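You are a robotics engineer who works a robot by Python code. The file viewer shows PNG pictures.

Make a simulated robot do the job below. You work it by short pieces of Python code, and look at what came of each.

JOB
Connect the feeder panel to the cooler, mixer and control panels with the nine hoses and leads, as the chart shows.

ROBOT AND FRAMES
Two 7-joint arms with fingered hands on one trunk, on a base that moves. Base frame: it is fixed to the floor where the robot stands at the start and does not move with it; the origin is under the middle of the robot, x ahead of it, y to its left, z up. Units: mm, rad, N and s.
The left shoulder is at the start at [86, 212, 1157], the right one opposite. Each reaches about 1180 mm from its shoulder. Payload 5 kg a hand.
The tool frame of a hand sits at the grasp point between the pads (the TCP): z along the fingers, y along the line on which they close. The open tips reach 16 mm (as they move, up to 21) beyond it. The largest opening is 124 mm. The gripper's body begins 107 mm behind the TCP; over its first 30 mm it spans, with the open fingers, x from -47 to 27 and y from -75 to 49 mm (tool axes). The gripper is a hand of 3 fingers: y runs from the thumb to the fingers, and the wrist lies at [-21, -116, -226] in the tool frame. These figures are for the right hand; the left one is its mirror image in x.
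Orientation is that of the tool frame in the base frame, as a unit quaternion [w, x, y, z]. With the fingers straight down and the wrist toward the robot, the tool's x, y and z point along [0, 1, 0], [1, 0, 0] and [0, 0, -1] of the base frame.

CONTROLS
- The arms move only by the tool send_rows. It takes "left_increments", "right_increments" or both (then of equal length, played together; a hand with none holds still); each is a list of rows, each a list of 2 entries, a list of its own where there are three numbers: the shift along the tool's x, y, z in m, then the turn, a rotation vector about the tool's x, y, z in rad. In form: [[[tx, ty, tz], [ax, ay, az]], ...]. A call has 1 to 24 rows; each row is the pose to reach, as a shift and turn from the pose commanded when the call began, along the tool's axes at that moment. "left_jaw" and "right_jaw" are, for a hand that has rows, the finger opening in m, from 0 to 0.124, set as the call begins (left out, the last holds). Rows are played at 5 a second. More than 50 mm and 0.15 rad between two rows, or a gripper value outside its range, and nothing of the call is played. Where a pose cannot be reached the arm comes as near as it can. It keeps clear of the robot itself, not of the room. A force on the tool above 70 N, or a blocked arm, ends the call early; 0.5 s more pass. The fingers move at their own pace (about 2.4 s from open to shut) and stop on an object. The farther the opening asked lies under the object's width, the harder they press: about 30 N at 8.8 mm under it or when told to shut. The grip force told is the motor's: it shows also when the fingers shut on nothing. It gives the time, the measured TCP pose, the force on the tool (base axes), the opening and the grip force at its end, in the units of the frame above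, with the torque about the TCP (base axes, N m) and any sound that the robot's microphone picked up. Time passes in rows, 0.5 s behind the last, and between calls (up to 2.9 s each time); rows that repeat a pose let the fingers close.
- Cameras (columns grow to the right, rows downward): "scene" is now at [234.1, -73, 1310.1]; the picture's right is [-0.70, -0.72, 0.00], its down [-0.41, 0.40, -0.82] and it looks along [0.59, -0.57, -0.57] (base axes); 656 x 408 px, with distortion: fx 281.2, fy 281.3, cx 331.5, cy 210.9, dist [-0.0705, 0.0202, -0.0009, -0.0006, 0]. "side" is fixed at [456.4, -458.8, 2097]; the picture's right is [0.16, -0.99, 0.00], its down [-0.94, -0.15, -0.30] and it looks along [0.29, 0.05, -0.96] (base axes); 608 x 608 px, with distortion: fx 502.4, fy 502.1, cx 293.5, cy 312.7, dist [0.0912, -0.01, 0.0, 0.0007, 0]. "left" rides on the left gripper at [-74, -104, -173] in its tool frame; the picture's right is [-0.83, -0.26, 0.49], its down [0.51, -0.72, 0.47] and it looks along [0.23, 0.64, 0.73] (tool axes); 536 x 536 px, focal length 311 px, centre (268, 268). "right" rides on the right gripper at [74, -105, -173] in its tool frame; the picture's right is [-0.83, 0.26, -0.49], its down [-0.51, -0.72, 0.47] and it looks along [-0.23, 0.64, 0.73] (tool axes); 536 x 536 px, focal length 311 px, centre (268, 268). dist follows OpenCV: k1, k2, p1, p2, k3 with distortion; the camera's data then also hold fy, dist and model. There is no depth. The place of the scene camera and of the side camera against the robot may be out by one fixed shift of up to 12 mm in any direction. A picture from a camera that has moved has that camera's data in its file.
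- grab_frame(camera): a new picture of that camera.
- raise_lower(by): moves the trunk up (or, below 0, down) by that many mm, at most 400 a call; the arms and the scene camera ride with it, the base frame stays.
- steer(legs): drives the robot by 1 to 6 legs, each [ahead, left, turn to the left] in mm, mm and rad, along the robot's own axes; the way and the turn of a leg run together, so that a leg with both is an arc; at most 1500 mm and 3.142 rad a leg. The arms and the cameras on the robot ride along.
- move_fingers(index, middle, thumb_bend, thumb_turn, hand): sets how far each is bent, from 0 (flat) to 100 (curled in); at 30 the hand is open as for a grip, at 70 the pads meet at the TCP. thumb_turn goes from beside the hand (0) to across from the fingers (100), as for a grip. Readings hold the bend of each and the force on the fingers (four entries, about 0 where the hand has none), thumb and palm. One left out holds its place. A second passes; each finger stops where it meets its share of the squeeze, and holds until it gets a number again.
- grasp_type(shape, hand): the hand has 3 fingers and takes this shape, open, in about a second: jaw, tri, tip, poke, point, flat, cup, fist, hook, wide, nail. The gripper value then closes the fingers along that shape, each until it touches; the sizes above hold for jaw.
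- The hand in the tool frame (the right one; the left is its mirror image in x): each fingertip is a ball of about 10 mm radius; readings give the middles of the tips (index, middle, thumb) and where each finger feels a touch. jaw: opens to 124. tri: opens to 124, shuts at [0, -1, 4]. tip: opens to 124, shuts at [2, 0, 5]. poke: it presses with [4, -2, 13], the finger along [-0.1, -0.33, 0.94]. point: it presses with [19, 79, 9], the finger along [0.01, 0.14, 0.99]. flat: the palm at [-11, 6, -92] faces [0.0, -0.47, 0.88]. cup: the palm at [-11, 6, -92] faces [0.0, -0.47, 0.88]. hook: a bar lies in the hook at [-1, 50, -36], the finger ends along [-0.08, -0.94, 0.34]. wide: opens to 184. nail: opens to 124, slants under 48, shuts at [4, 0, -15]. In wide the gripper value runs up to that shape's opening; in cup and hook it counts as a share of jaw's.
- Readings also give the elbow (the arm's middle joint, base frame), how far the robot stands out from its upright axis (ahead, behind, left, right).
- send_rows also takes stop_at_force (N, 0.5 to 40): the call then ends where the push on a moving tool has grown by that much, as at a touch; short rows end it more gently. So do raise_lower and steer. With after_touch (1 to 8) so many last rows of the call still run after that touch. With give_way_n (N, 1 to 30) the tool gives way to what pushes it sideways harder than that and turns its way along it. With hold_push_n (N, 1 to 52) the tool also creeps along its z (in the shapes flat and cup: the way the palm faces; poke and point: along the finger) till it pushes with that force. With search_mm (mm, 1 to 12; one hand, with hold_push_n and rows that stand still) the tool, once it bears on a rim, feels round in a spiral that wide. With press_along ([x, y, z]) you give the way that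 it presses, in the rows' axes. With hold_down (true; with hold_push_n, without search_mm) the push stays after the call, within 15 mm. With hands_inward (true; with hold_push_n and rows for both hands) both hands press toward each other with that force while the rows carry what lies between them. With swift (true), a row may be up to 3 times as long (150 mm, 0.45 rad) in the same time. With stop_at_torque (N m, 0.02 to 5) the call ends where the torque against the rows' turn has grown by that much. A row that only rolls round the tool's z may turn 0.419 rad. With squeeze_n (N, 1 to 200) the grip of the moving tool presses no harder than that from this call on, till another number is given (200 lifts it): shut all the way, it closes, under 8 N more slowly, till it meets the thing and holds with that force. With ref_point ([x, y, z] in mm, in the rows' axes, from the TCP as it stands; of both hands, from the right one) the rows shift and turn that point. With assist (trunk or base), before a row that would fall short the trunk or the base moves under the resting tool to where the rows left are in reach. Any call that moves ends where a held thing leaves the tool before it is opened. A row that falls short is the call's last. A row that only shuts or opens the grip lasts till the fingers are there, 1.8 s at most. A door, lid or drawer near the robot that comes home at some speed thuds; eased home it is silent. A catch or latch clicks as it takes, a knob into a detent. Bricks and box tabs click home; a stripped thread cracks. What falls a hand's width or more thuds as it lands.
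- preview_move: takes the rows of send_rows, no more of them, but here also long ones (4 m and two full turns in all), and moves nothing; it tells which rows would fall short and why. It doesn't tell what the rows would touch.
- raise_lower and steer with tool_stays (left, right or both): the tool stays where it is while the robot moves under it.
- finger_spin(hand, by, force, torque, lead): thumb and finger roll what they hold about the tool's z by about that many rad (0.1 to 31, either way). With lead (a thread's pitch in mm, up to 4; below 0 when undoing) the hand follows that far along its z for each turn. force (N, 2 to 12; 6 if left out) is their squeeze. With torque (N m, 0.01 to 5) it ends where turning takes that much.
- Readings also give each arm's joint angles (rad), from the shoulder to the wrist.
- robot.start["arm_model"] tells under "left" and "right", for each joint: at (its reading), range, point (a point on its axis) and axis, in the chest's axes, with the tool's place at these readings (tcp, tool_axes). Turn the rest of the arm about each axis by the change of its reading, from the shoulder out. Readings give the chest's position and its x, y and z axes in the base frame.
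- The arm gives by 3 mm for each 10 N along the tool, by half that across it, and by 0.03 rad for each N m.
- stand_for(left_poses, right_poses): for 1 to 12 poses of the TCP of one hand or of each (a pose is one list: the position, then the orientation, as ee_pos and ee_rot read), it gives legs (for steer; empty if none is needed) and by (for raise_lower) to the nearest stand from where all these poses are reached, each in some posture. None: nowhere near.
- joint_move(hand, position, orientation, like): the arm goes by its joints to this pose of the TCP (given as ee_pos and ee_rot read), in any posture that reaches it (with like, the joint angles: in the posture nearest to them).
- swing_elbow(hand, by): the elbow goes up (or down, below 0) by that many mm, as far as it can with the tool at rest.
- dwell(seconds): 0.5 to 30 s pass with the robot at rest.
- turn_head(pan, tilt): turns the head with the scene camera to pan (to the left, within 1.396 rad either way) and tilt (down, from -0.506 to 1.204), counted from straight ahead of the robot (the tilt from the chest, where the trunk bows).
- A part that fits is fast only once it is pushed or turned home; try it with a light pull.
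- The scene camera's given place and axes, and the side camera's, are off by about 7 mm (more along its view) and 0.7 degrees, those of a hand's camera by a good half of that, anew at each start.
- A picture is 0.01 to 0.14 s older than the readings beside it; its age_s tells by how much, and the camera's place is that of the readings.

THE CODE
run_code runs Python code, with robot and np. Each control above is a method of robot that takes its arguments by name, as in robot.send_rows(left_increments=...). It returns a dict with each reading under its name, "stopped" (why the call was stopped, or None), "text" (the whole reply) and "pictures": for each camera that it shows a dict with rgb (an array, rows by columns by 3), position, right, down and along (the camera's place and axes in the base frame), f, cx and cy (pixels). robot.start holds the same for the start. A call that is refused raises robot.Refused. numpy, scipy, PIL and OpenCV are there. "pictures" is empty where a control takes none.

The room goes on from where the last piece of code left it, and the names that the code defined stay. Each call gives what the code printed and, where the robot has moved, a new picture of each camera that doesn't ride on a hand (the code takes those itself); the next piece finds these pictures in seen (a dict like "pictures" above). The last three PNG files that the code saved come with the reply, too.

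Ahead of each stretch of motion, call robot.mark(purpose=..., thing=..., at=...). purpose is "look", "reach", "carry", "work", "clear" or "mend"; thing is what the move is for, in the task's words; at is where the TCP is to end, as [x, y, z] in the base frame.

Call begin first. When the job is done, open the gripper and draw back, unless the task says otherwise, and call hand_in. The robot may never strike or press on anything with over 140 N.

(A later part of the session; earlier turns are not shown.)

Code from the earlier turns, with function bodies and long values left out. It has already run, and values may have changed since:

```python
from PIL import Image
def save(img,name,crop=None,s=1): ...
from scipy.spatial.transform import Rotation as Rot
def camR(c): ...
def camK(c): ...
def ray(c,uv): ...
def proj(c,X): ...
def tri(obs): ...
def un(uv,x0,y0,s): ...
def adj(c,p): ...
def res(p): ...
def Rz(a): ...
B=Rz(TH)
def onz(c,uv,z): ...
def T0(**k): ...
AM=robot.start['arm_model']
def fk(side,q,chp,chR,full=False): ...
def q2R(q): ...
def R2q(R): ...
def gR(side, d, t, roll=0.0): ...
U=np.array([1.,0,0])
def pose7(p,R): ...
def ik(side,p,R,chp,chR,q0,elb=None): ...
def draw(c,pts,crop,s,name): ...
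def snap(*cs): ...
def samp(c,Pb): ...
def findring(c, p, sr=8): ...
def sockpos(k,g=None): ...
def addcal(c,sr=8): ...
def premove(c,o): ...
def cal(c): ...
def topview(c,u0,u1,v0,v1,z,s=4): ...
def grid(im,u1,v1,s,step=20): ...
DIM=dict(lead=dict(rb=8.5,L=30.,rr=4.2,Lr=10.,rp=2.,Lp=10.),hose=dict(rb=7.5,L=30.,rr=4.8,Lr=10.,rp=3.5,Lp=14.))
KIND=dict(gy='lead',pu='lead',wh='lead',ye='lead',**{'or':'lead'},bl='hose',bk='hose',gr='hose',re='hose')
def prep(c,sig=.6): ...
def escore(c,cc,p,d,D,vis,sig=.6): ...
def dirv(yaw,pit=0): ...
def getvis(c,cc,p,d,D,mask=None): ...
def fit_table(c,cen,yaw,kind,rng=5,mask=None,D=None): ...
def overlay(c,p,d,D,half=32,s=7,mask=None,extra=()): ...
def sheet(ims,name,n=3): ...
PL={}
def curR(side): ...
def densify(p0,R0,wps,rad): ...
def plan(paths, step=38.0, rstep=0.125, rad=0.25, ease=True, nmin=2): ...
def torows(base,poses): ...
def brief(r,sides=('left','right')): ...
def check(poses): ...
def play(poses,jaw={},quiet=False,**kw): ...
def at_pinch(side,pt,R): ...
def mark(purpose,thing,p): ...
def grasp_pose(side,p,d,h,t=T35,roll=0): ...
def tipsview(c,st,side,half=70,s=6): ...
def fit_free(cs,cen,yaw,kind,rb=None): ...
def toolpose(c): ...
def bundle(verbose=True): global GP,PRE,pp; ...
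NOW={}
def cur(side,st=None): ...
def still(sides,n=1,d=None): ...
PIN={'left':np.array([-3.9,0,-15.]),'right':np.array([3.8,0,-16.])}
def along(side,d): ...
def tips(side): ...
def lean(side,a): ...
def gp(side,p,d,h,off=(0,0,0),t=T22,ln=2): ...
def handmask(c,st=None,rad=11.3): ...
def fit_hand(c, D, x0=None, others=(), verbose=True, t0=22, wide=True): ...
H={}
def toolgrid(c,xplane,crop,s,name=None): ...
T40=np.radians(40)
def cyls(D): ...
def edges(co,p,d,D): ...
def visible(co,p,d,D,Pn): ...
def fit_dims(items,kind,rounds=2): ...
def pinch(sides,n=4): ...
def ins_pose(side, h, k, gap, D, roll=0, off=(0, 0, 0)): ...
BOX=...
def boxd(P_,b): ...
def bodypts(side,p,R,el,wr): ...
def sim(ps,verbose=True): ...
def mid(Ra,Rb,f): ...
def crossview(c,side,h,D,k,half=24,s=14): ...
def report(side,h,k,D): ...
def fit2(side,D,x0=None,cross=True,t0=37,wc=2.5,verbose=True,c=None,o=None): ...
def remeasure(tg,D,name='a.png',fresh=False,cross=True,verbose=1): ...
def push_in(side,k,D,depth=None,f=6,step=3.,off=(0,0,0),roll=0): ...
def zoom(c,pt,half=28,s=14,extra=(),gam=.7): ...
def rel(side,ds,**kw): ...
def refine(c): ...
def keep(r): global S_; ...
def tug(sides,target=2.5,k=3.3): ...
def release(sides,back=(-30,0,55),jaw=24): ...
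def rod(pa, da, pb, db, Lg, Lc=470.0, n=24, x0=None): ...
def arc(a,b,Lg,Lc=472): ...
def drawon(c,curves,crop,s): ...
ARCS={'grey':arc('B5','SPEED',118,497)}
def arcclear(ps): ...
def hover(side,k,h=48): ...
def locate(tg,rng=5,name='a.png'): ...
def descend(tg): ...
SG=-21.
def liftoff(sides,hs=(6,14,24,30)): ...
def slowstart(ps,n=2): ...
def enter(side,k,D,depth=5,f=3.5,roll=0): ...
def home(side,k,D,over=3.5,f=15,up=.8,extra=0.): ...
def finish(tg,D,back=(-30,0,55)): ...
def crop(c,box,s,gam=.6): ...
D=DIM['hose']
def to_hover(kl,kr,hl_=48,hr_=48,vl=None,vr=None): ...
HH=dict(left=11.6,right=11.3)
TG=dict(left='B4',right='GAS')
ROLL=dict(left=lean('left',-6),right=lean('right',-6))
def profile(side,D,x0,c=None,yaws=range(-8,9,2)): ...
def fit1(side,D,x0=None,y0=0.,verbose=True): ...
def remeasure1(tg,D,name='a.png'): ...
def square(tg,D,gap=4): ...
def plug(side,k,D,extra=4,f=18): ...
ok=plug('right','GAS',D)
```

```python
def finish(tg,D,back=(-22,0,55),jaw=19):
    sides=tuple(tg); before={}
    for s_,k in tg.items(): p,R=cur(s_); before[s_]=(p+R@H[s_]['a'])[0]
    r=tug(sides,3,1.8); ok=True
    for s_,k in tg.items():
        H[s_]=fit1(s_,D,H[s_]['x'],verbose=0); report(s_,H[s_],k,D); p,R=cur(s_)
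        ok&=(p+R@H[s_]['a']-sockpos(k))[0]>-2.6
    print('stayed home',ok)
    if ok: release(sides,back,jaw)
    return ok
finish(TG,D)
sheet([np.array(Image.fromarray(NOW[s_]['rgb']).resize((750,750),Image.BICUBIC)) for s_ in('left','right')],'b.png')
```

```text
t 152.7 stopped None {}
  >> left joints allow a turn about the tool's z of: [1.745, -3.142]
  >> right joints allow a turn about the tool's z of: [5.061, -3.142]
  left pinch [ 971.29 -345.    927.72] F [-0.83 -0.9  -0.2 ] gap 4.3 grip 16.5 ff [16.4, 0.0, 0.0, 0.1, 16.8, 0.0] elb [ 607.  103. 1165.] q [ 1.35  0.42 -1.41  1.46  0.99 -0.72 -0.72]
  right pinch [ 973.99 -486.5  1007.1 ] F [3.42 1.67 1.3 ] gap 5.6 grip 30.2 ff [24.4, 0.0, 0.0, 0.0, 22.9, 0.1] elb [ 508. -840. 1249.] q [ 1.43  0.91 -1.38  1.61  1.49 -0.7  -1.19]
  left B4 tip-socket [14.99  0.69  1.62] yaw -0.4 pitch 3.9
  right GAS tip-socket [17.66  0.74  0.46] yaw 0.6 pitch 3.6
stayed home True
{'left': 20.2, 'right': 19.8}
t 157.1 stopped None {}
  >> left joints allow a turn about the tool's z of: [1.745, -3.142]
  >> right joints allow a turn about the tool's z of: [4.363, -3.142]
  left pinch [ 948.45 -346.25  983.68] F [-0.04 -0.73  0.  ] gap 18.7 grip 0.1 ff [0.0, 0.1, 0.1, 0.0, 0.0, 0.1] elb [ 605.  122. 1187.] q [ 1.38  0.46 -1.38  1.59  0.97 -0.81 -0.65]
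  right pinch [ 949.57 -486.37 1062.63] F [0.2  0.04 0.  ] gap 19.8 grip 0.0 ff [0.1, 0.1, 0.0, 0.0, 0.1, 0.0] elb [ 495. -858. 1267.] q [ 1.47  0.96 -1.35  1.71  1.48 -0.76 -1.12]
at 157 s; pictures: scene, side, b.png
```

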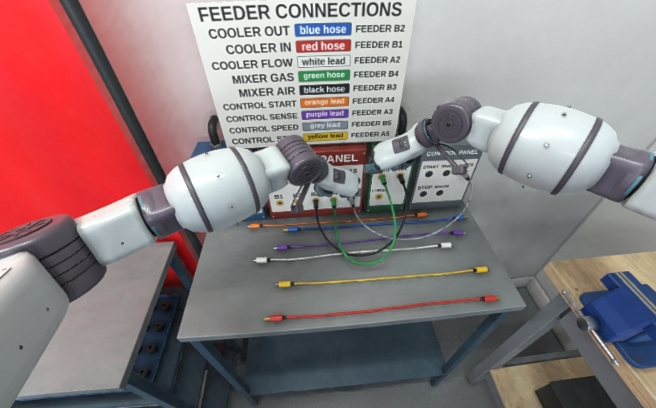

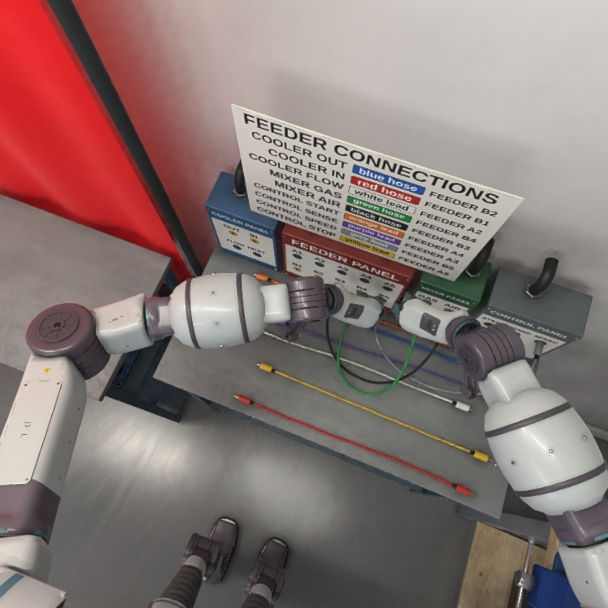

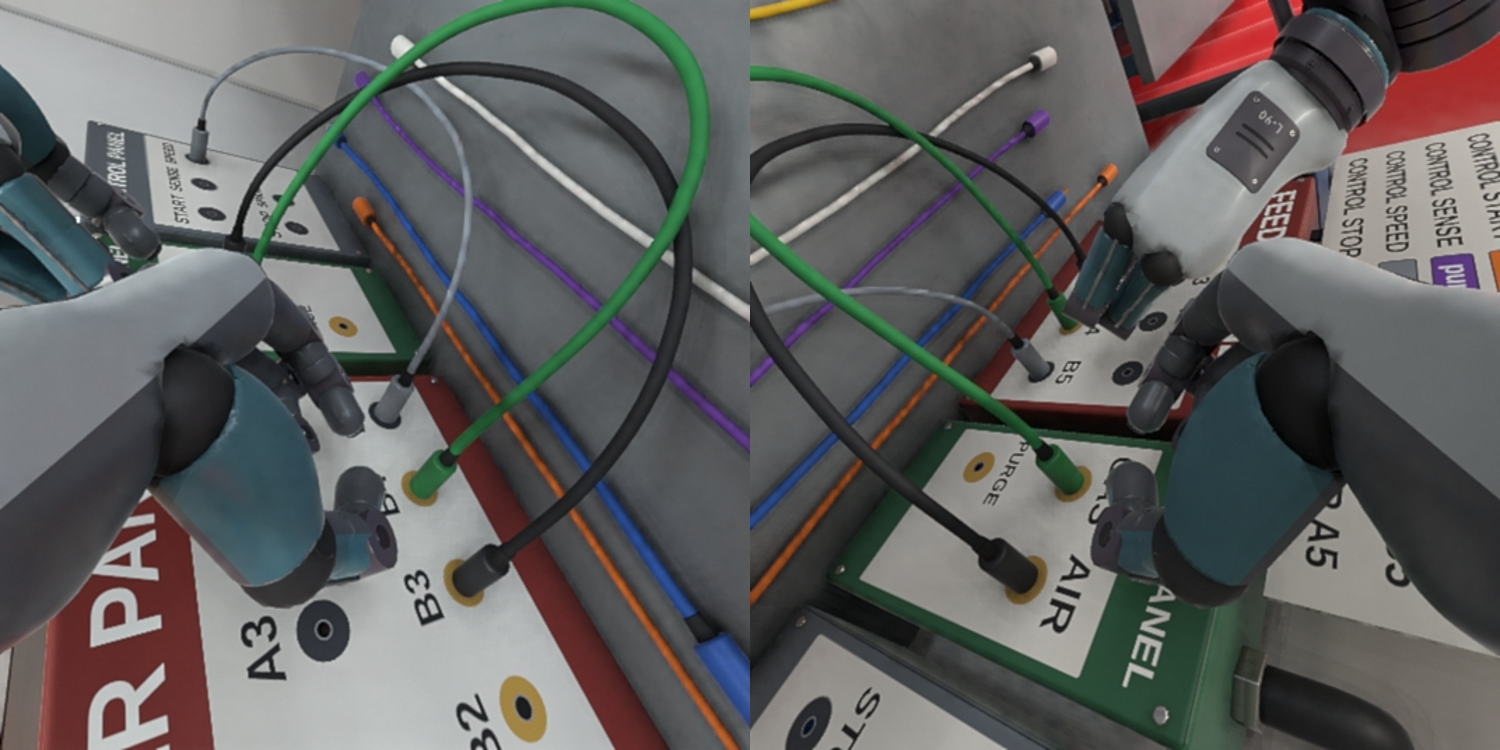

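```python
import inspect, types
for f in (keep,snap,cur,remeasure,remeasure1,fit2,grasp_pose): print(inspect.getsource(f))
print(PIN,HH,SG,BOX,KIND)
ARCS['green']=arc('B4','GAS',150,497)
cs=snap('scene','side'); print(type(cs))
```

```text
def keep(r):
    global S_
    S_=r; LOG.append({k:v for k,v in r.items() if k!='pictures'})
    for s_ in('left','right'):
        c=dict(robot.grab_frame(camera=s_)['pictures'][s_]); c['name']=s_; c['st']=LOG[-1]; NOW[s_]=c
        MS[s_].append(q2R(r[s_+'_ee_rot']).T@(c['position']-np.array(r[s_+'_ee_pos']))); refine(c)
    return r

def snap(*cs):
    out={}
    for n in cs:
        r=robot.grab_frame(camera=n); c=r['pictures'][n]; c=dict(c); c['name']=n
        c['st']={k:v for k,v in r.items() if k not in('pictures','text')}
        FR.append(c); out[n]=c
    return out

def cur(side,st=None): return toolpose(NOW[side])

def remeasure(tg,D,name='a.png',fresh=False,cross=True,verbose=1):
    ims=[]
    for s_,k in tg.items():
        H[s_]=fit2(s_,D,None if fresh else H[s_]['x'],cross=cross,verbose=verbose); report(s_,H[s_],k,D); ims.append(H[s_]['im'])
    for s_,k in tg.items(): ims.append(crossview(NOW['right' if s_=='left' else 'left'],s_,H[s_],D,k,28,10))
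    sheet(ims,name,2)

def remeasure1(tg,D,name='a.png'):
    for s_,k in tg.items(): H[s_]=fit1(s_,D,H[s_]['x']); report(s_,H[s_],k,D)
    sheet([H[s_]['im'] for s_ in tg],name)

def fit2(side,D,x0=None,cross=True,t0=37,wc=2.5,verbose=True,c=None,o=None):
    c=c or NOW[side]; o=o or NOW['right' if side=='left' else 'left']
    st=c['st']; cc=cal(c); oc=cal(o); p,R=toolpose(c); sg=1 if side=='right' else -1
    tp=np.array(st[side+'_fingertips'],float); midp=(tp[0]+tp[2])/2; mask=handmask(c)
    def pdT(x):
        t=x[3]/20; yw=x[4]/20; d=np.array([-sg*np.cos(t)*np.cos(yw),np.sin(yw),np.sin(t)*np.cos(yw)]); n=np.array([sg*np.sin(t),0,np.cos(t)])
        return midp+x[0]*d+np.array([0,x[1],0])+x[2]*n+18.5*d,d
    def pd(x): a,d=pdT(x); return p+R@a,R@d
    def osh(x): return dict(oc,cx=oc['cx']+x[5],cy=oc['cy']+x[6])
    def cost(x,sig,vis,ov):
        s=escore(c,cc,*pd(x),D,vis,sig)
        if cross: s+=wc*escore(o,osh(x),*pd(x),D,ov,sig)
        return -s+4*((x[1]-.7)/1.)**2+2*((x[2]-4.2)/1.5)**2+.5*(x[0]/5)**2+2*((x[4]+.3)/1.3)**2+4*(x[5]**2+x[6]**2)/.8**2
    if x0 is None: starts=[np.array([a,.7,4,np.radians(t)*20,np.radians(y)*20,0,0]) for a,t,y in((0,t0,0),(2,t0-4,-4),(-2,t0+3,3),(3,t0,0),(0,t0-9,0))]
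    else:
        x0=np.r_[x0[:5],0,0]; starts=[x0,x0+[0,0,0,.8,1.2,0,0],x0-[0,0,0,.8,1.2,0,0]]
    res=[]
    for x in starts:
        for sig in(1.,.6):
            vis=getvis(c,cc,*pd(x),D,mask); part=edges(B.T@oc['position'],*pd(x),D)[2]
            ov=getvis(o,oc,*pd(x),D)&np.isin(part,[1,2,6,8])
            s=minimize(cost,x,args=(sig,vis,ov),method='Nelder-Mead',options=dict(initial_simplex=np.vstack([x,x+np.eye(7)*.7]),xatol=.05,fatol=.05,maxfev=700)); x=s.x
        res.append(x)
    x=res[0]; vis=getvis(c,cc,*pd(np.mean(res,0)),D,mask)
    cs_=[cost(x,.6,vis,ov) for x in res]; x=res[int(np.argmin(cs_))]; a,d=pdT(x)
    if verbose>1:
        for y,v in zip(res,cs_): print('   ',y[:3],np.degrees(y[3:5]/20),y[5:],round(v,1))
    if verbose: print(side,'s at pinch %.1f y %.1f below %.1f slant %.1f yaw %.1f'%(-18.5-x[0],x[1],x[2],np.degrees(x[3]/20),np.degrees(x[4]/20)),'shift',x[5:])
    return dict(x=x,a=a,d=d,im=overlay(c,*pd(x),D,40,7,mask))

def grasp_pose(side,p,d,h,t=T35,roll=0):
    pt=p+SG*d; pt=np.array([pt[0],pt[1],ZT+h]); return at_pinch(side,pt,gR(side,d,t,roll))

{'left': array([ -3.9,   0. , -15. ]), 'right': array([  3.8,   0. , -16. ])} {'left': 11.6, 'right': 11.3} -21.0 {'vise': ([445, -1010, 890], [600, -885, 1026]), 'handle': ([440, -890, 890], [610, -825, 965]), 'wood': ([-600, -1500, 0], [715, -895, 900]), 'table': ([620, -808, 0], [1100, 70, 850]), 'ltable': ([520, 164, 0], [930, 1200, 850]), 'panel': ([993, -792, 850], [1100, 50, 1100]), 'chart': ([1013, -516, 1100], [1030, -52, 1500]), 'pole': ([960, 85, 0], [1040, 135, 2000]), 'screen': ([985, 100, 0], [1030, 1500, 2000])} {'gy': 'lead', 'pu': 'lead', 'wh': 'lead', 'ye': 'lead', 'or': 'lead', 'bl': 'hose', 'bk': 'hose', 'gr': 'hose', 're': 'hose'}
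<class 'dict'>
at 157 s; pictures: none, as the robot has not moved
```

```python
save(crop(cs['scene'],(0,0,656,408),2,.8),'a.png')
im=grid(topview(cs['side'],600,1010,-820,80,857,1.6),1010,80,1.6,50); save(im,'b.png')
save(np.hstack([NOW['left']['rgb'],NOW['right']['rgb']]),'c.png')
brief(S_)
```

```text
t 157.1 stopped None {}
  >> left joints allow a turn about the tool's z of: [1.745, -3.142]
  >> right joints allow a turn about the tool's z of: [4.363, -3.142]
  left pinch [ 948.45 -346.25  983.68] F [-0.04 -0.73  0.  ] gap 18.7 grip 0.1 ff [0.0, 0.1, 0.1, 0.0, 0.0, 0.1] elb [ 605.  122. 1187.] q [ 1.38  0.46 -1.38  1.59  0.97 -0.81 -0.65]
  right pinch [ 949.57 -486.37 1062.63] F [0.2  0.04 0.  ] gap 19.8 grip 0.0 ff [0.1, 0.1, 0.0, 0.0, 0.1, 0.0] elb [ 495. -858. 1267.] q [ 1.47  0.96 -1.35  1.71  1.48 -0.76 -1.12]
at 157 s; pictures: a.png, b.png, c.png
```

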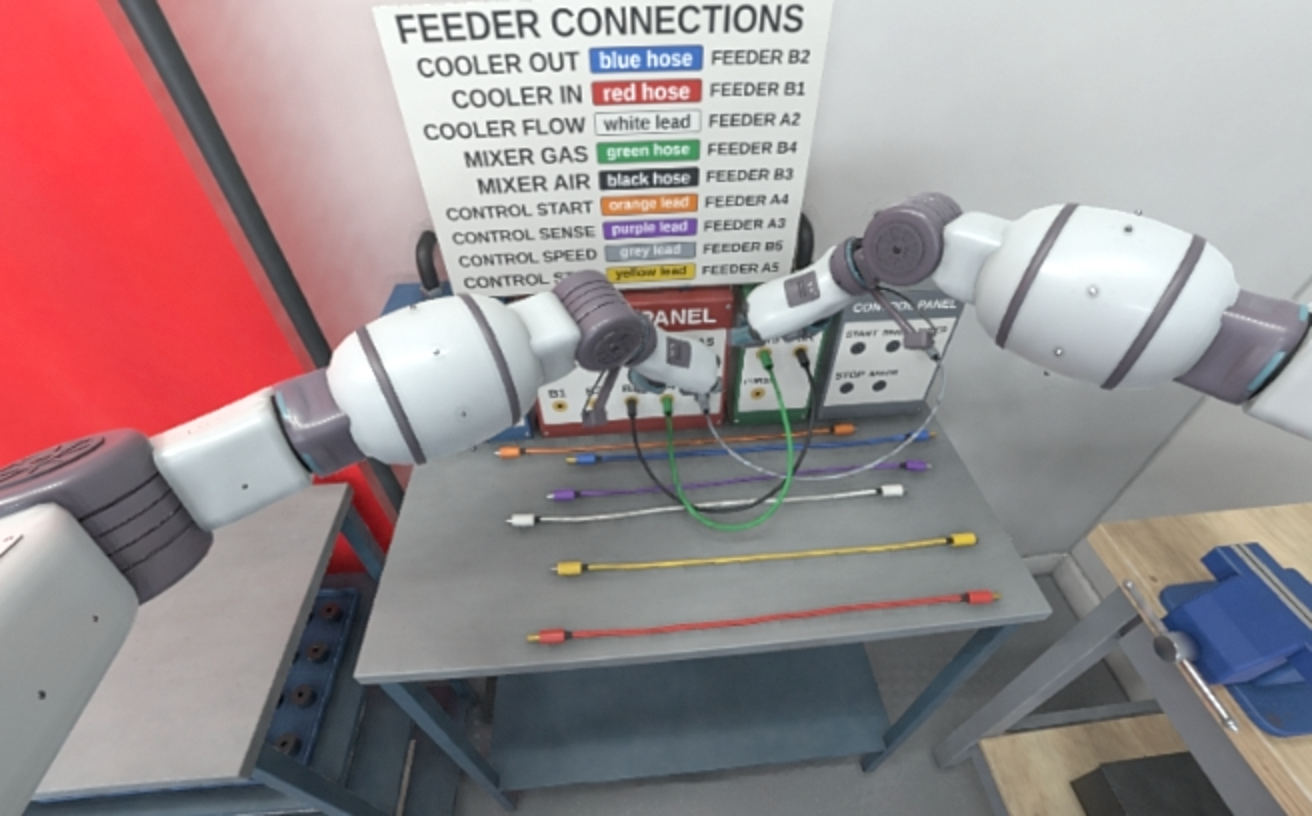

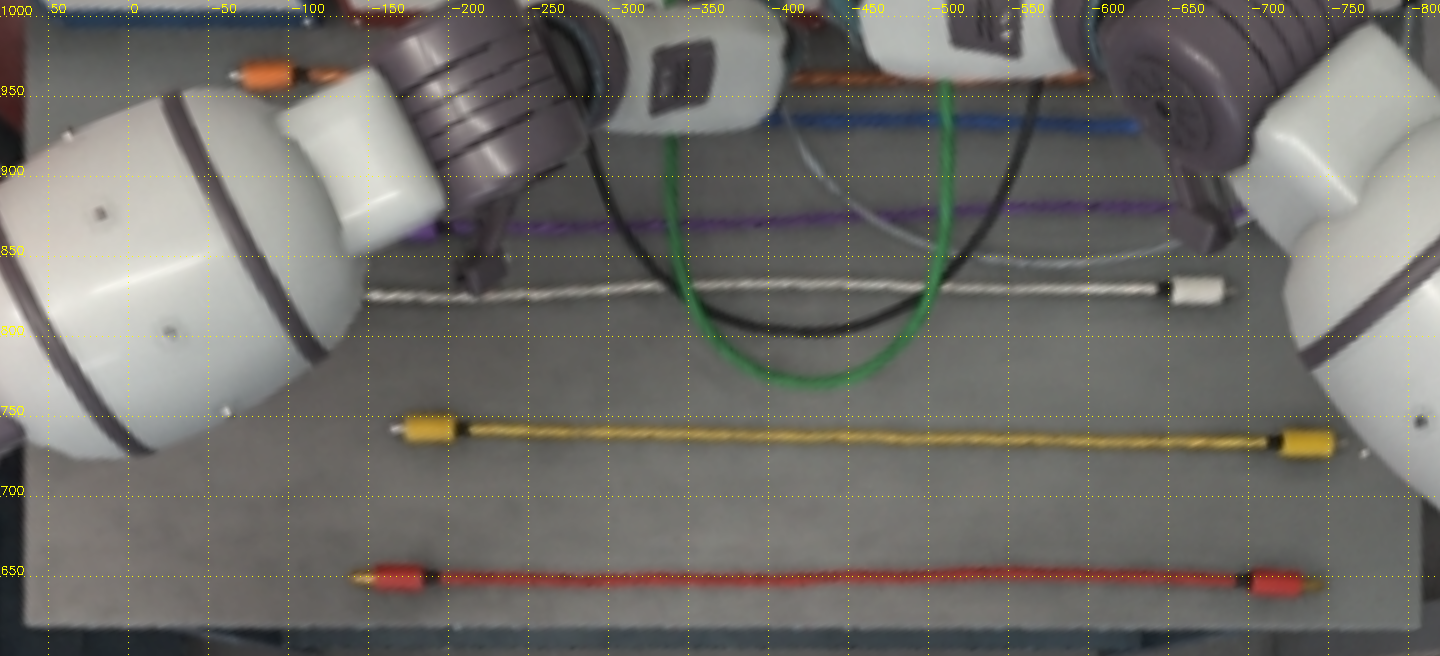

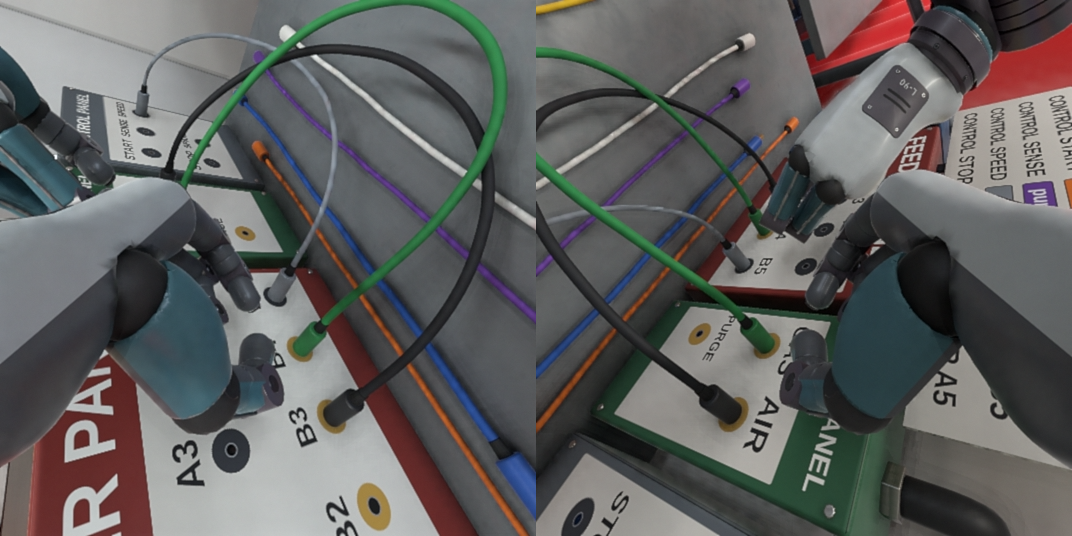

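```python
THING='yellow lead'; D=DIM['lead']
ps=to_hover('yeL','yeR',vl=(np.array([880,-290,1030.]),np.array([755,-205,965.])),vr=(np.array([880,-590,1065.]),np.array([745,-715,965.])))
print(check(ps))
w={s:ps[s]+[gp(s,*PL[k],HH[s],t=T40,ln=4)] for s,k in(('left','yeL'),('right','yeR'))}; sim(w); print(check(w))
```

```text
every row is in reach
 sim left joint margin -0.02 (j6) least clearance (64, 'panel', 11) elbow [ 500.  118. 1035.]
 sim right joint margin 0.32 (j4) least clearance (64, 'panel', 11) elbow [ 342. -927. 1225.]
 arm to arm 46 row 0 (np.int64(8), np.int64(13)) rows 15 pinch span max 534
 arcs left {}
 arcs right {}
every row is in reach
left fingertips at the last pose, as now bent (base frame): [[704.0, -353.0, 898.0], [674.0, -361.0, 940.0], [664.0, -344.0, 897.0]]
right fingertips at the last pose, as now bent (base frame): [[578.0, -874.0, 898.0], [554.0, -854.0, 941.0], [539.0, -865.0, 898.0]]
 sim left joint margin -0.02 (j6) least clearance (29, 'table', 11) elbow [ 490.  117. 1024.]
 sim right joint margin 0.32 (j4) least clearance (27, 'table', 11) elbow [ 347. -920. 1209.]
 arm to arm 46 row 0 (np.int64(8), np.int64(13)) rows 16 pinch span max 534
every row is in reach
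left fingertips at the last pose, as now bent (base frame): [[705.0, -353.0, 861.0], [675.0, -361.0, 903.0], [665.0, -343.0, 861.0]]
right fingertips at the last pose, as now bent (base frame): [[578.0, -874.0, 862.0], [554.0, -854.0, 904.0], [539.0, -865.0, 862.0]]
at 157 s; pictures: scene, side
```

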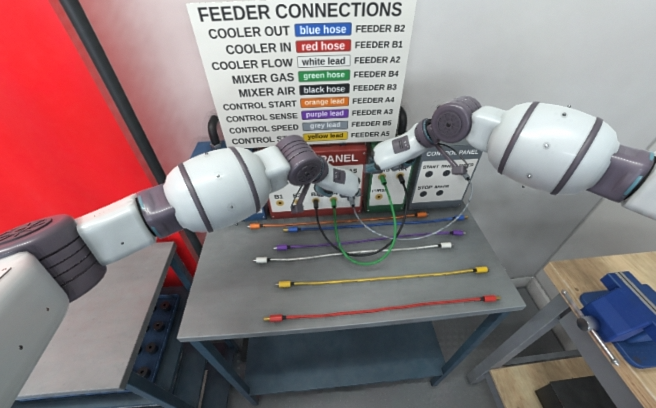

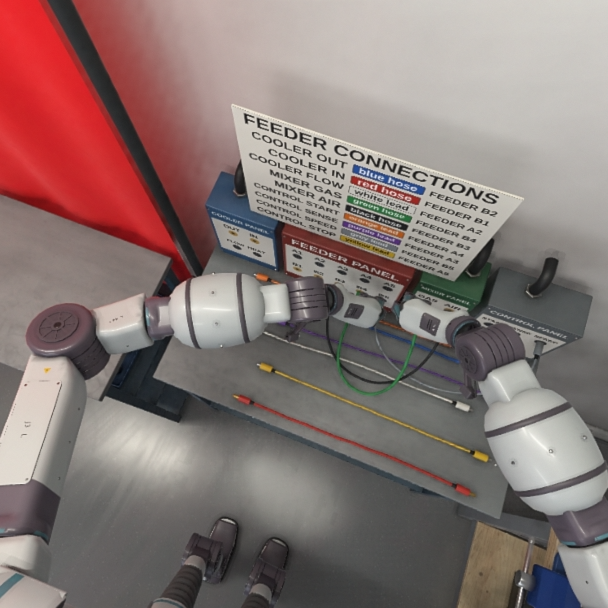

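```python
mark('reach',THING,gp('right',*PL['yeR'],HH['right'],t=T40,ln=4)[0])
r=play(ps,jaw=dict(left=23,right=23)); locate(dict(left='yeL',right='yeR'))
```

```text
t 160.5 stopped None {}
  >> left joints allow a turn about the tool's z of: [4.538, -1.745]
  >> right joints allow a turn about the tool's z of: [0.873, -4.363]
  left pinch [ 743.77 -193.57  900.64] F [0.17 0.14 0.4 ] gap 23.2 grip 0.0 ff [0.0, 0.1, 0.0, 0.1, 0.0, 0.1] elb [464.  99. 996.] q [ 0.83  0.41 -1.18  1.98 -0.27 -2.    0.69]
  right pinch [ 732.59 -728.11  897.25] F [-0.13 -0.34 -0.7 ] gap 21.7 grip 0.1 ff [0.0, 0.0, 0.1, 0.0, 0.1, 0.0] elb [ 340. -929. 1223.] q [ 0.96  1.24 -1.33  2.12  0.07 -1.44  0.98]
yeL [ 742.26 -188.23  857.6 ] yaw 90.5 moved [-0.11  0.54] score 5.07
yeR [ 733.67 -735.39  857.6 ] yaw -90.3 moved [ 0.48 -1.05] score 5.03
at 161 s; pictures: scene, side, a.png
```

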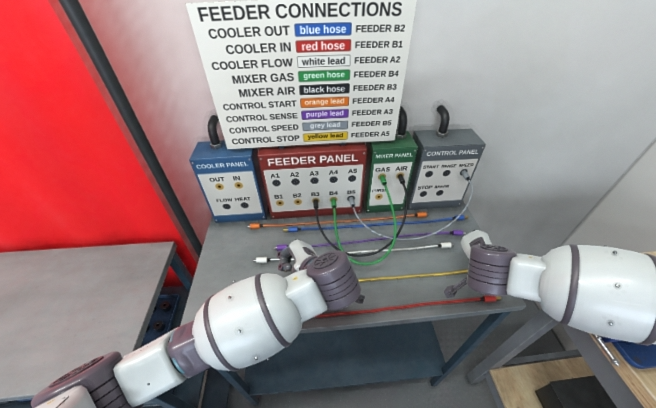

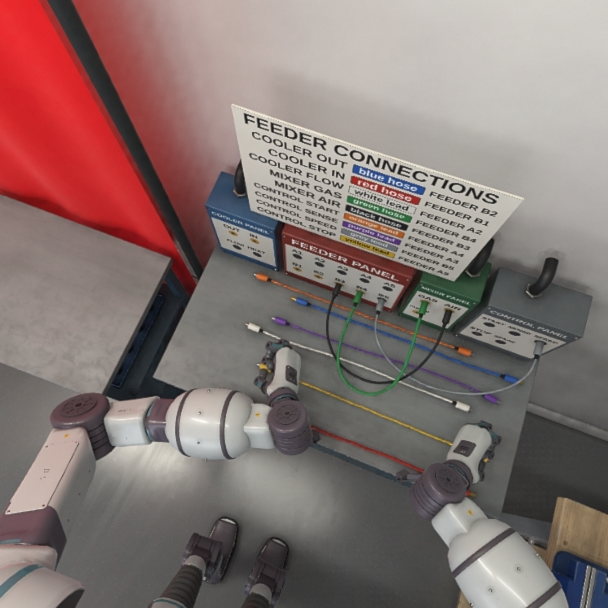

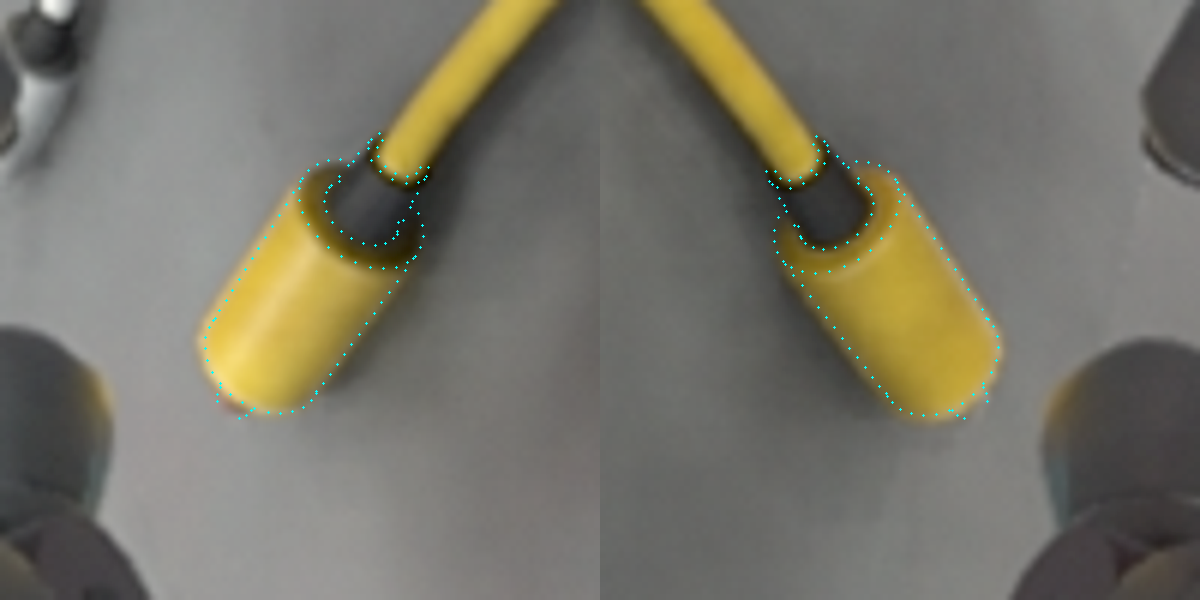

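```python
p,R=cur('left'); hp=hover('left','yeL'); print(p-hp[0],np.degrees(Rot.from_matrix(R@hp[1].T).as_rotvec()))
tg=dict(left='yeL',right='yeR')
w={s_:[gp(s_,*PL[k],HH[s_]+14,t=T40,ln=4),gp(s_,*PL[k],HH[s_],t=T40,ln=4)] for s_,k in tg.items()}
ps=plan(w,step=11,rad=.3); print(check(ps)); sim(ps)
chp=B.T@np.array(S_['chest position']); chR=B.T@np.array(S_['chest axes']).T; print(chp,chR)
q=np.array(S_['left_joint angles'],float)
def nullscan(side,p,R,q0,steps=12,dq=.08):
    out=[]
    for sg in(1,-1):
        q=q0.copy(); prev=None
        for i in range(steps):
            for it in range(8):
                tp,tR,pts,ax=fk(side,q,chp,chR,True)
                J=np.vstack([np.cross(ax,tp-pts).T,ax.T*300]); e=np.r_[p-tp,Rot.from_matrix(R@tR.T).as_rotvec()*300]
                q=q+J.T@np.linalg.solve(J@J.T+1*np.eye(6),e)
            out.append((sg*i,q.copy(),pts[3].copy()))
            n=np.linalg.svd(J)[2][-1]
            if prev is None: n*=sg*np.sign(n[1])
            elif n@prev<0: n=-n
            prev=n; q=q+dq*n
    for o in sorted(out,key=lambda o:o[0])[::2]: print(o[0],o[1],np.round(o[2]))
nullscan('left',*ps['left'][-1],q); print(np.array(AM['left']['range']))
```

```text
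[1.78 0.66 2.68] [ 0.15 -0.25 -1.26]
every row is in reach
left fingertips at the last pose, as now bent (base frame): [[705.0, -353.0, 859.0], [673.0, -362.0, 901.0], [661.0, -345.0, 859.0]]
right fingertips at the last pose, as now bent (base frame): [[581.0, -876.0, 863.0], [555.0, -855.0, 905.0], [538.0, -866.0, 862.0]]
 sim left joint margin 0.02 (j6) least clearance (29, 'table', 11) elbow [451.  98. 985.]
 sim right joint margin 0.41 (j4) least clearance (27, 'table', 11) elbow [ 343. -921. 1209.]
 arm to arm 170 row 2 (np.int64(5), np.int64(5)) rows 5 pinch span max 536
[ 177.67 -276.07 1360.7 ] [[ 0.98 -0.01  0.22]
 [ 0.01  1.    0.  ]
 [-0.22  0.    0.98]]
-11 [ 0.43  0.16 -0.75  1.92 -0.7  -1.74  0.32] [321.  -8. 897.]
-9 [ 0.49  0.22 -0.83  1.92 -0.63 -1.79  0.39] [345.  18. 908.]
-7 [ 0.56  0.27 -0.91  1.92 -0.55 -1.84  0.47] [369.  41. 922.]
-5 [ 0.62  0.32 -0.99  1.92 -0.48 -1.88  0.54] [393.  61. 938.]
-3 [ 0.69  0.36 -1.07  1.92 -0.41 -1.91  0.62] [417.  78. 956.]
-1 [ 0.76  0.39 -1.15  1.92 -0.33 -1.94  0.7 ] [440.  92. 975.]
0 [ 0.8   0.41 -1.19  1.92 -0.29 -1.95  0.74] [451.  98. 985.]
2 [ 0.87  0.43 -1.28  1.92 -0.21 -1.97  0.82] [ 473.  107. 1005.]
4 [ 0.94  0.45 -1.36  1.92 -0.13 -1.98  0.9 ] [ 494.  115. 1027.]
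6 [ 1.02  0.46 -1.45  1.92 -0.06 -1.99  0.98] [ 514.  120. 1050.]
8 [ 1.09  0.46 -1.53  1.92  0.02 -1.99  1.06] [ 533.  122. 1073.]
10 [ 1.17  0.46 -1.62  1.92  0.1  -1.99  1.14] [ 552.  122. 1097.]
[[-1.15  2.97]
 [-0.4   2.57]
 [-2.57  2.57]
 [ 0.03  2.51]
 [-2.86  2.86]
 [-2.01  2.01]
 [-3.    3.  ]]
at 161 s; pictures: scene, side
```

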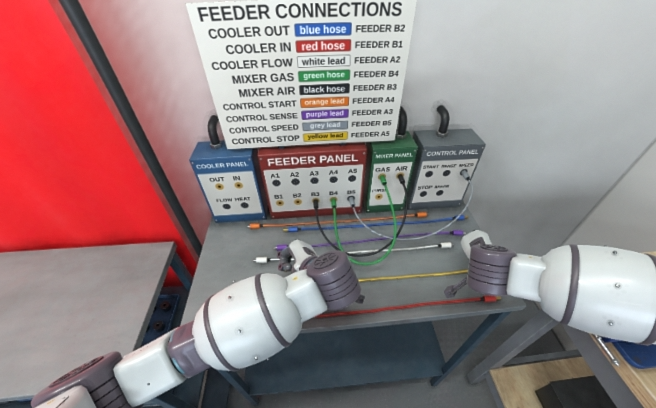

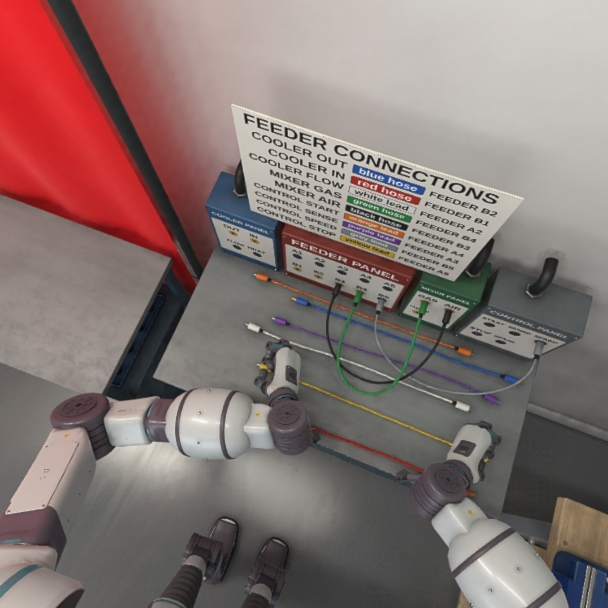

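```python
def play(poses,jaw={},quiet=False,base=None,**kw):
    n=len(next(iter(poses.values()))); b0={s:cur(s) for s in poses}; b0.update(base or {}); base=b0
    k=int(np.ceil(n/24)); cuts=np.round(np.linspace(0,n,k+1)).astype(int)
    for a,b in zip(cuts[:-1],cuts[1:]):
        args={s+'_increments':torows(base[s],w[a:b]) for s,w in poses.items()}
        if a==0: args.update({s+'_jaw':float(j)/1000 for s,j in jaw.items()})
        r=keep(robot.send_rows(**args,**kw))
        if r['stopped']: break
        base={s:w[b-1] for s,w in poses.items()}
    if not quiet: brief(r,list(poses))
    return r
cmd=(hp[0]+np.array([0.1,-.5,0]),hp[1])
print(robot.preview_move(left_increments=torows(cmd,ps['left']))['text'])
pe,Re=ps['left'][-1]; print([B@(pe+Re@np.array(t)) for t in S_['left_fingertips']])
r=play(ps,base=dict(left=cmd),stop_at_force=5)
for s_,k in tg.items():
    p,R=cur(s_); g=gp(s_,*PL[k],HH[s_],t=T40,ln=4); print(s_,'err',p+R@PIN[s_]-g[0]-g[1]@PIN[s_],np.degrees(Rot.from_matrix(R@g[1].T).as_rotvec())); tips(s_)
save(np.hstack([NOW['left']['rgb'],NOW['right']['rgb']]),'c.png')
```

```text
every row is in reach
left fingertips at the last pose, as now bent (base frame): [[707.0, -353.0, 861.0], [675.0, -361.0, 903.0], [663.0, -343.0, 862.0]]
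[array([ 705.16, -354.55,  861.53]), array([ 673.53, -361.79,  904.14]), array([ 660.14, -344.41,  861.95])]
t 162.5 stopped None {}
  >> left joints allow a turn about the tool's z of: [4.538, -1.745]
  >> right joints allow a turn about the tool's z of: [0.873, -4.363]
  left pinch [ 743.23 -193.76  861.71] F [0.53 0.83 1.9 ] gap 23.2 grip 0.1 ff [0.0, 0.0, 0.1, 0.0, 1.6, 0.0] elb [451. 101. 983.] q [ 0.79  0.41 -1.19  1.93 -0.3  -1.93  0.73]
  right pinch [ 733.41 -729.11  862.51] F [-0.35 -0.28  0.5 ] gap 21.7 grip 0.2 ff [0.0, 0.1, 0.0, 0.0, 0.6, 0.0] elb [ 348. -919. 1212.] q [ 0.95  1.21 -1.38  2.06  0.02 -1.41  1.02]
left err [0.93 0.46 0.11] [ 0.21 -0.51 -1.48]
 tips left [array([ 765.78, -194.87,  861.84]), array([ 720.91, -193.07,  862.56])] touch [None, None, array([ 727.19, -193.48,  850.19])]
right err [-0.3   0.28  1.21] [-0.32  0.02 -0.33]
 tips right [array([ 755.01, -729.72,  861.71]), array([ 710.86, -729.62,  862.37])] touch [None, None, array([ 718.46, -730.04,  849.65])]
at 162 s; pictures: scene, side, c.png
```

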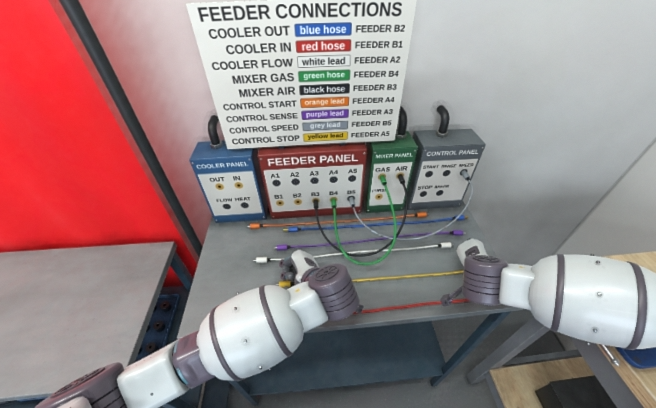

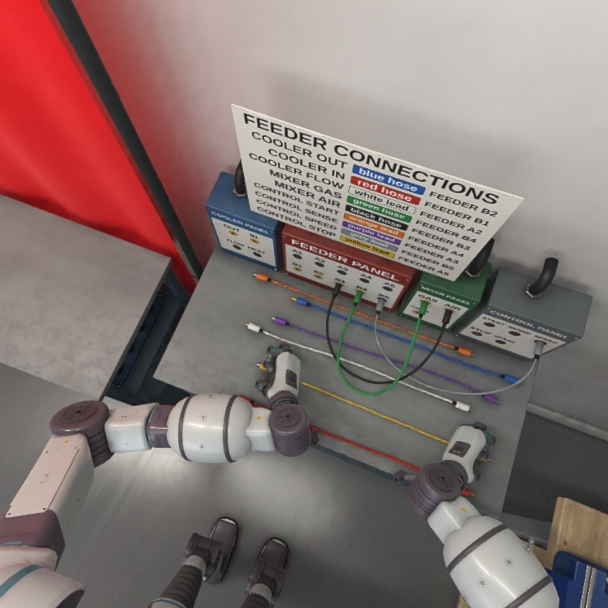

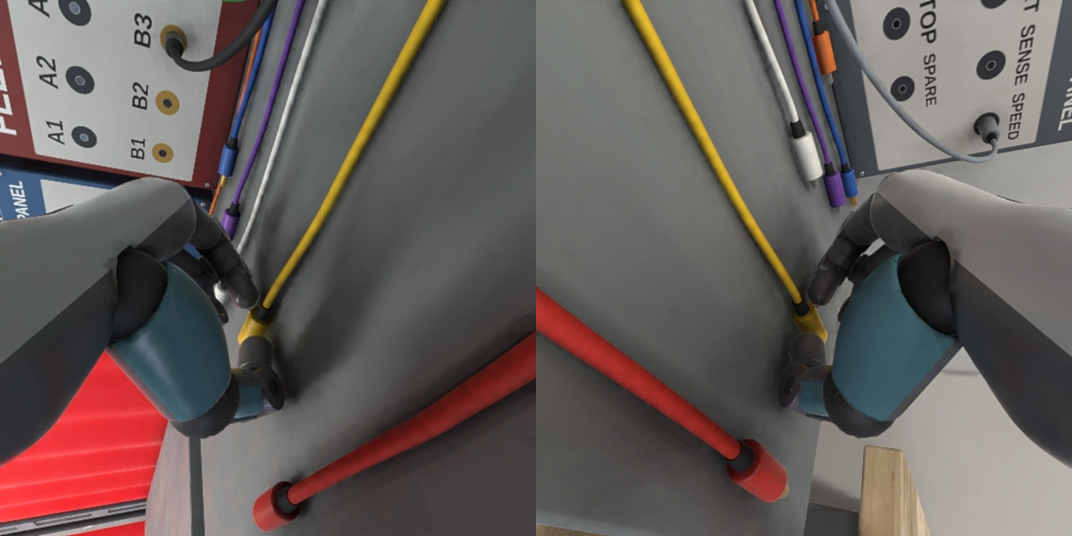

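```python
sides=('left','right')
pinch(sides,3)
if min(S_[s+'_finger_gap'] for s in sides)>5:
    mark('carry',THING,sockpos('STOP')-U*40)
    liftoff(sides,(4,10,14))
    for s_ in sides: H[s_]=fit2(s_,D,cross=False)
    sheet([H[s_]['im'] for s_ in sides],'a.png')
```

```text
t 163.4 stopped None {}
  >> left joints allow a turn about the tool's z of: [4.538, -1.745]
  >> right joints allow a turn about the tool's z of: [0.873, -4.363]
  left pinch [ 742.91 -193.74  861.64] F [-0.73  0.04  3.3 ] gap 23.7 grip 0.0 ff [0.0, 0.0, 0.1, 0.0, 3.7, 0.0] elb [449. 102. 984.] q [ 0.79  0.41 -1.19  1.93 -0.3  -1.93  0.73]
  right pinch [ 733.64 -731.31  861.61] F [1.16 0.77 2.8 ] gap 21.8 grip 0.1 ff [0.0, 0.1, 0.0, 0.0, 2.4, 0.0] elb [ 348. -919. 1212.] q [ 0.95  1.21 -1.38  2.06  0.03 -1.4   1.02]
 tips left [array([ 765.45, -194.87,  861.75]), array([ 720.58, -193.02,  862.5 ])] touch [None, None, array([ 728.5 , -192.93,  851.14])]
 tips right [array([ 755.24, -731.89,  860.81]), array([ 711.74, -731.04,  860.93])] touch [None, None, array([ 720.07, -732.13,  850.55])]
t 164.9 stopped None {}
  >> left joints allow a turn about the tool's z of: [4.538, -1.745]
  >> right joints allow a turn about the tool's z of: [0.873, -4.363]
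  left pinch [ 743.83 -193.7   861.76] F [ 1.28 -0.23  4.3 ] gap 10.0 grip 5.6 ff [7.6, 0.1, 0.0, 0.0, 3.5, 0.1] elb [449. 105. 985.] q [ 0.79  0.41 -1.19  1.93 -0.3  -1.93  0.73]
  right pinch [ 734.52 -731.54  861.59] F [ 0.5  -1.32  3.7 ] gap 10.5 grip 5.4 ff [7.0, 0.0, 0.0, 0.1, 3.0, 0.1] elb [ 346. -922. 1212.] q [ 0.94  1.21 -1.38  2.06  0.02 -1.4   1.02]
 tips left [array([ 757.82, -196.15,  861.96]), array([ 726.63, -193.6 ,  862.29])] touch [array([ 751.2 , -193.85,  853.82]), None, array([ 735.88, -193.01,  860.92])]
 tips right [array([ 749.44, -731.56,  859.13]), array([ 717.18, -731.02,  861.62])] touch [array([ 741.73, -731.49,  853.59]), None, array([ 726.48, -731.78,  859.05])]
t 166.0 stopped None {}
  >> left joints allow a turn about the tool's z of: [4.538, -1.745]
  >> right joints allow a turn about the tool's z of: [0.873, -4.363]
  left pinch [ 742.71 -195.96  873.16] F [-0.68 -0.15 -0.3 ] gap 9.6 grip 2.6 ff [3.1, 0.0, 0.0, 0.1, 3.0, 0.0] elb [452.  99. 985.] q [ 0.8   0.41 -1.19  1.95 -0.3  -1.95  0.71]
  right pinch [ 734.94 -730.23  875.77] F [ 1.39  0.2  -0.1 ] gap 9.4 grip 2.8 ff [2.9, 0.1, 0.1, 0.0, 2.8, 0.0] elb [ 343. -924. 1216.] q [ 0.95  1.22 -1.36  2.08  0.04 -1.42  1.  ]
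left s at pinch -20.7 y 0.6 below 4.0 slant 36.9 yaw -1.0 shift [-0.   -0.01]
right s at pinch -19.1 y 0.8 below 3.7 slant 40.3 yaw 0.8 shift [-0.01 -0.01]
at 166 s; pictures: scene, side, a.png
```

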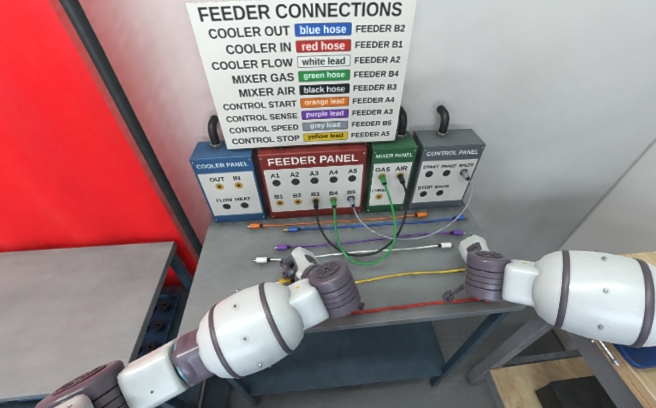

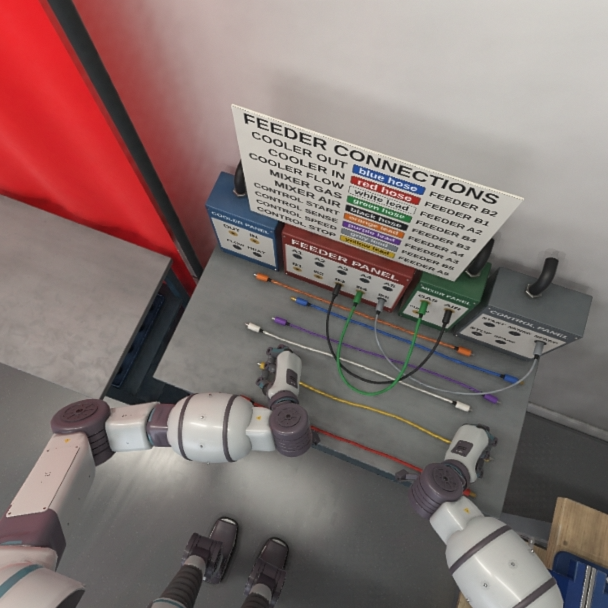

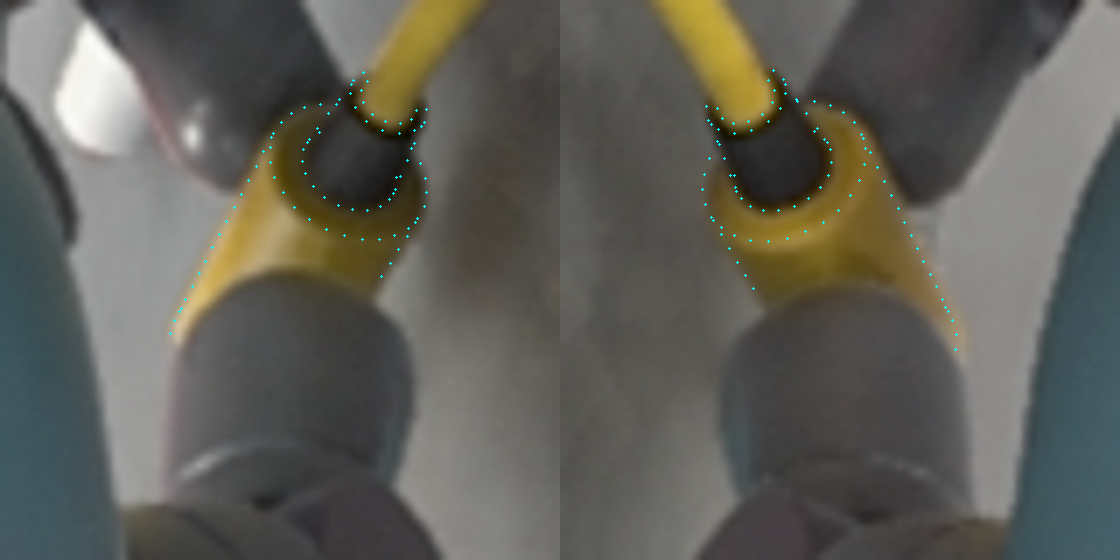

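```python
for k,Q in ARCS.items(): print(k,np.round(Q[::3]).tolist())
TG=dict(left='A5',right='STOP'); ROLL=dict(left=0,right=0)
el=ins_pose('left',H['left'],'A5',12,D,ROLL['left']); er=ins_pose('right',H['right'],'STOP',12,D,ROLL['right'])
Rl=cur('left')[1]; Rr=cur('right')[1]
print(el[0]+el[1]@PIN['left'],er[0]+er[1]@PIN['right'])
w=dict(left=[at_pinch('left',(725,-215,960),mid(Rl,el[1],.15)),at_pinch('left',(780,-290,1050),mid(Rl,el[1],.55)),at_pinch('left',(885,-380,1055),mid(Rl,el[1],.92)),el],
       right=[at_pinch('right',(722,-712,960),mid(Rr,er[1],.15)),at_pinch('right',(785,-680,1040),mid(Rr,er[1],.55)),at_pinch('right',(905,-645,1005),mid(Rr,er[1],.92)),er])
ps=plan(w,step=34,rstep=.11,rad=.4); print(check(ps)); sim(ps); arcclear(ps)
print([np.round(p+R@PIN['right']) for p,R in ps['right']])
```

```text
grey [[953.0, -399.0, 923.0], [897.0, -420.0, 910.0], [862.0, -468.0, 892.0], [845.0, -526.0, 883.0], [841.0, -588.0, 889.0], [848.0, -645.0, 912.0], [865.0, -694.0, 945.0], [898.0, -731.0, 982.0], [953.0, -748.0, 1003.0]]
black [[953.0, -287.0, 923.0], [893.0, -296.0, 914.0], [840.0, -324.0, 898.0], [803.0, -372.0, 890.0], [790.0, -432.0, 900.0], [805.0, -485.0, 926.0], [842.0, -522.0, 960.0], [893.0, -540.0, 989.0], [953.0, -545.0, 1003.0]]
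green [[953.0, -343.0, 923.0], [893.0, -342.0, 910.0], [836.0, -352.0, 887.0], [788.0, -388.0, 874.0], [768.0, -443.0, 890.0], [790.0, -485.0, 928.0], [837.0, -499.0, 966.0], [892.0, -495.0, 992.0], [953.0, -489.0, 1003.0]]
[ 949.91 -400.64 1006.15] [ 950.29 -635.3   928.01]
every row is in reach
left fingertips at the last pose, as now bent (base frame): [[840.0, -608.0, 1004.0], [829.0, -587.0, 1056.0], [848.0, -577.0, 1008.0]]
right fingertips at the last pose, as now bent (base frame): [[794.0, -810.0, 924.0], [771.0, -823.0, 975.0], [788.0, -840.0, 928.0]]
 sim left joint margin 0.05 (j6) least clearance (48, 'panel', 11) elbow [ 600.   83. 1145.]
 sim right joint margin 0.25 (j4) least clearance (51, 'panel', 11) elbow [ 432. -889. 1234.]
 arm to arm 129 row 17 (np.int64(13), np.int64(8)) rows 18 pinch span max 526
 arcs left {'green': (36, 17, 13)}
 arcs right {'grey': (16, 16, 11), 'black': (35, 17, 8)}
[array([ 732., -726.,  895.]), array([ 727., -719.,  926.]), array([ 729., -711.,  956.]), array([ 734., -706.,  972.]), array([ 742., -701.,  986.]), array([ 753., -696., 1000.]), array([ 764., -690., 1013.]), array([ 776., -685., 1023.]), array([ 791., -679., 1029.]), array([ 810., -673., 1030.]), array([ 830., -666., 1027.]), array([ 852., -660., 1020.]), array([ 874., -654., 1013.]), array([ 892., -649., 1004.]), array([ 914., -643.,  987.]), array([ 932., -639.,  959.]), array([ 944., -637.,  938.]), array([ 950., -635.,  928.])]
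at 166 s; pictures: scene, side
```

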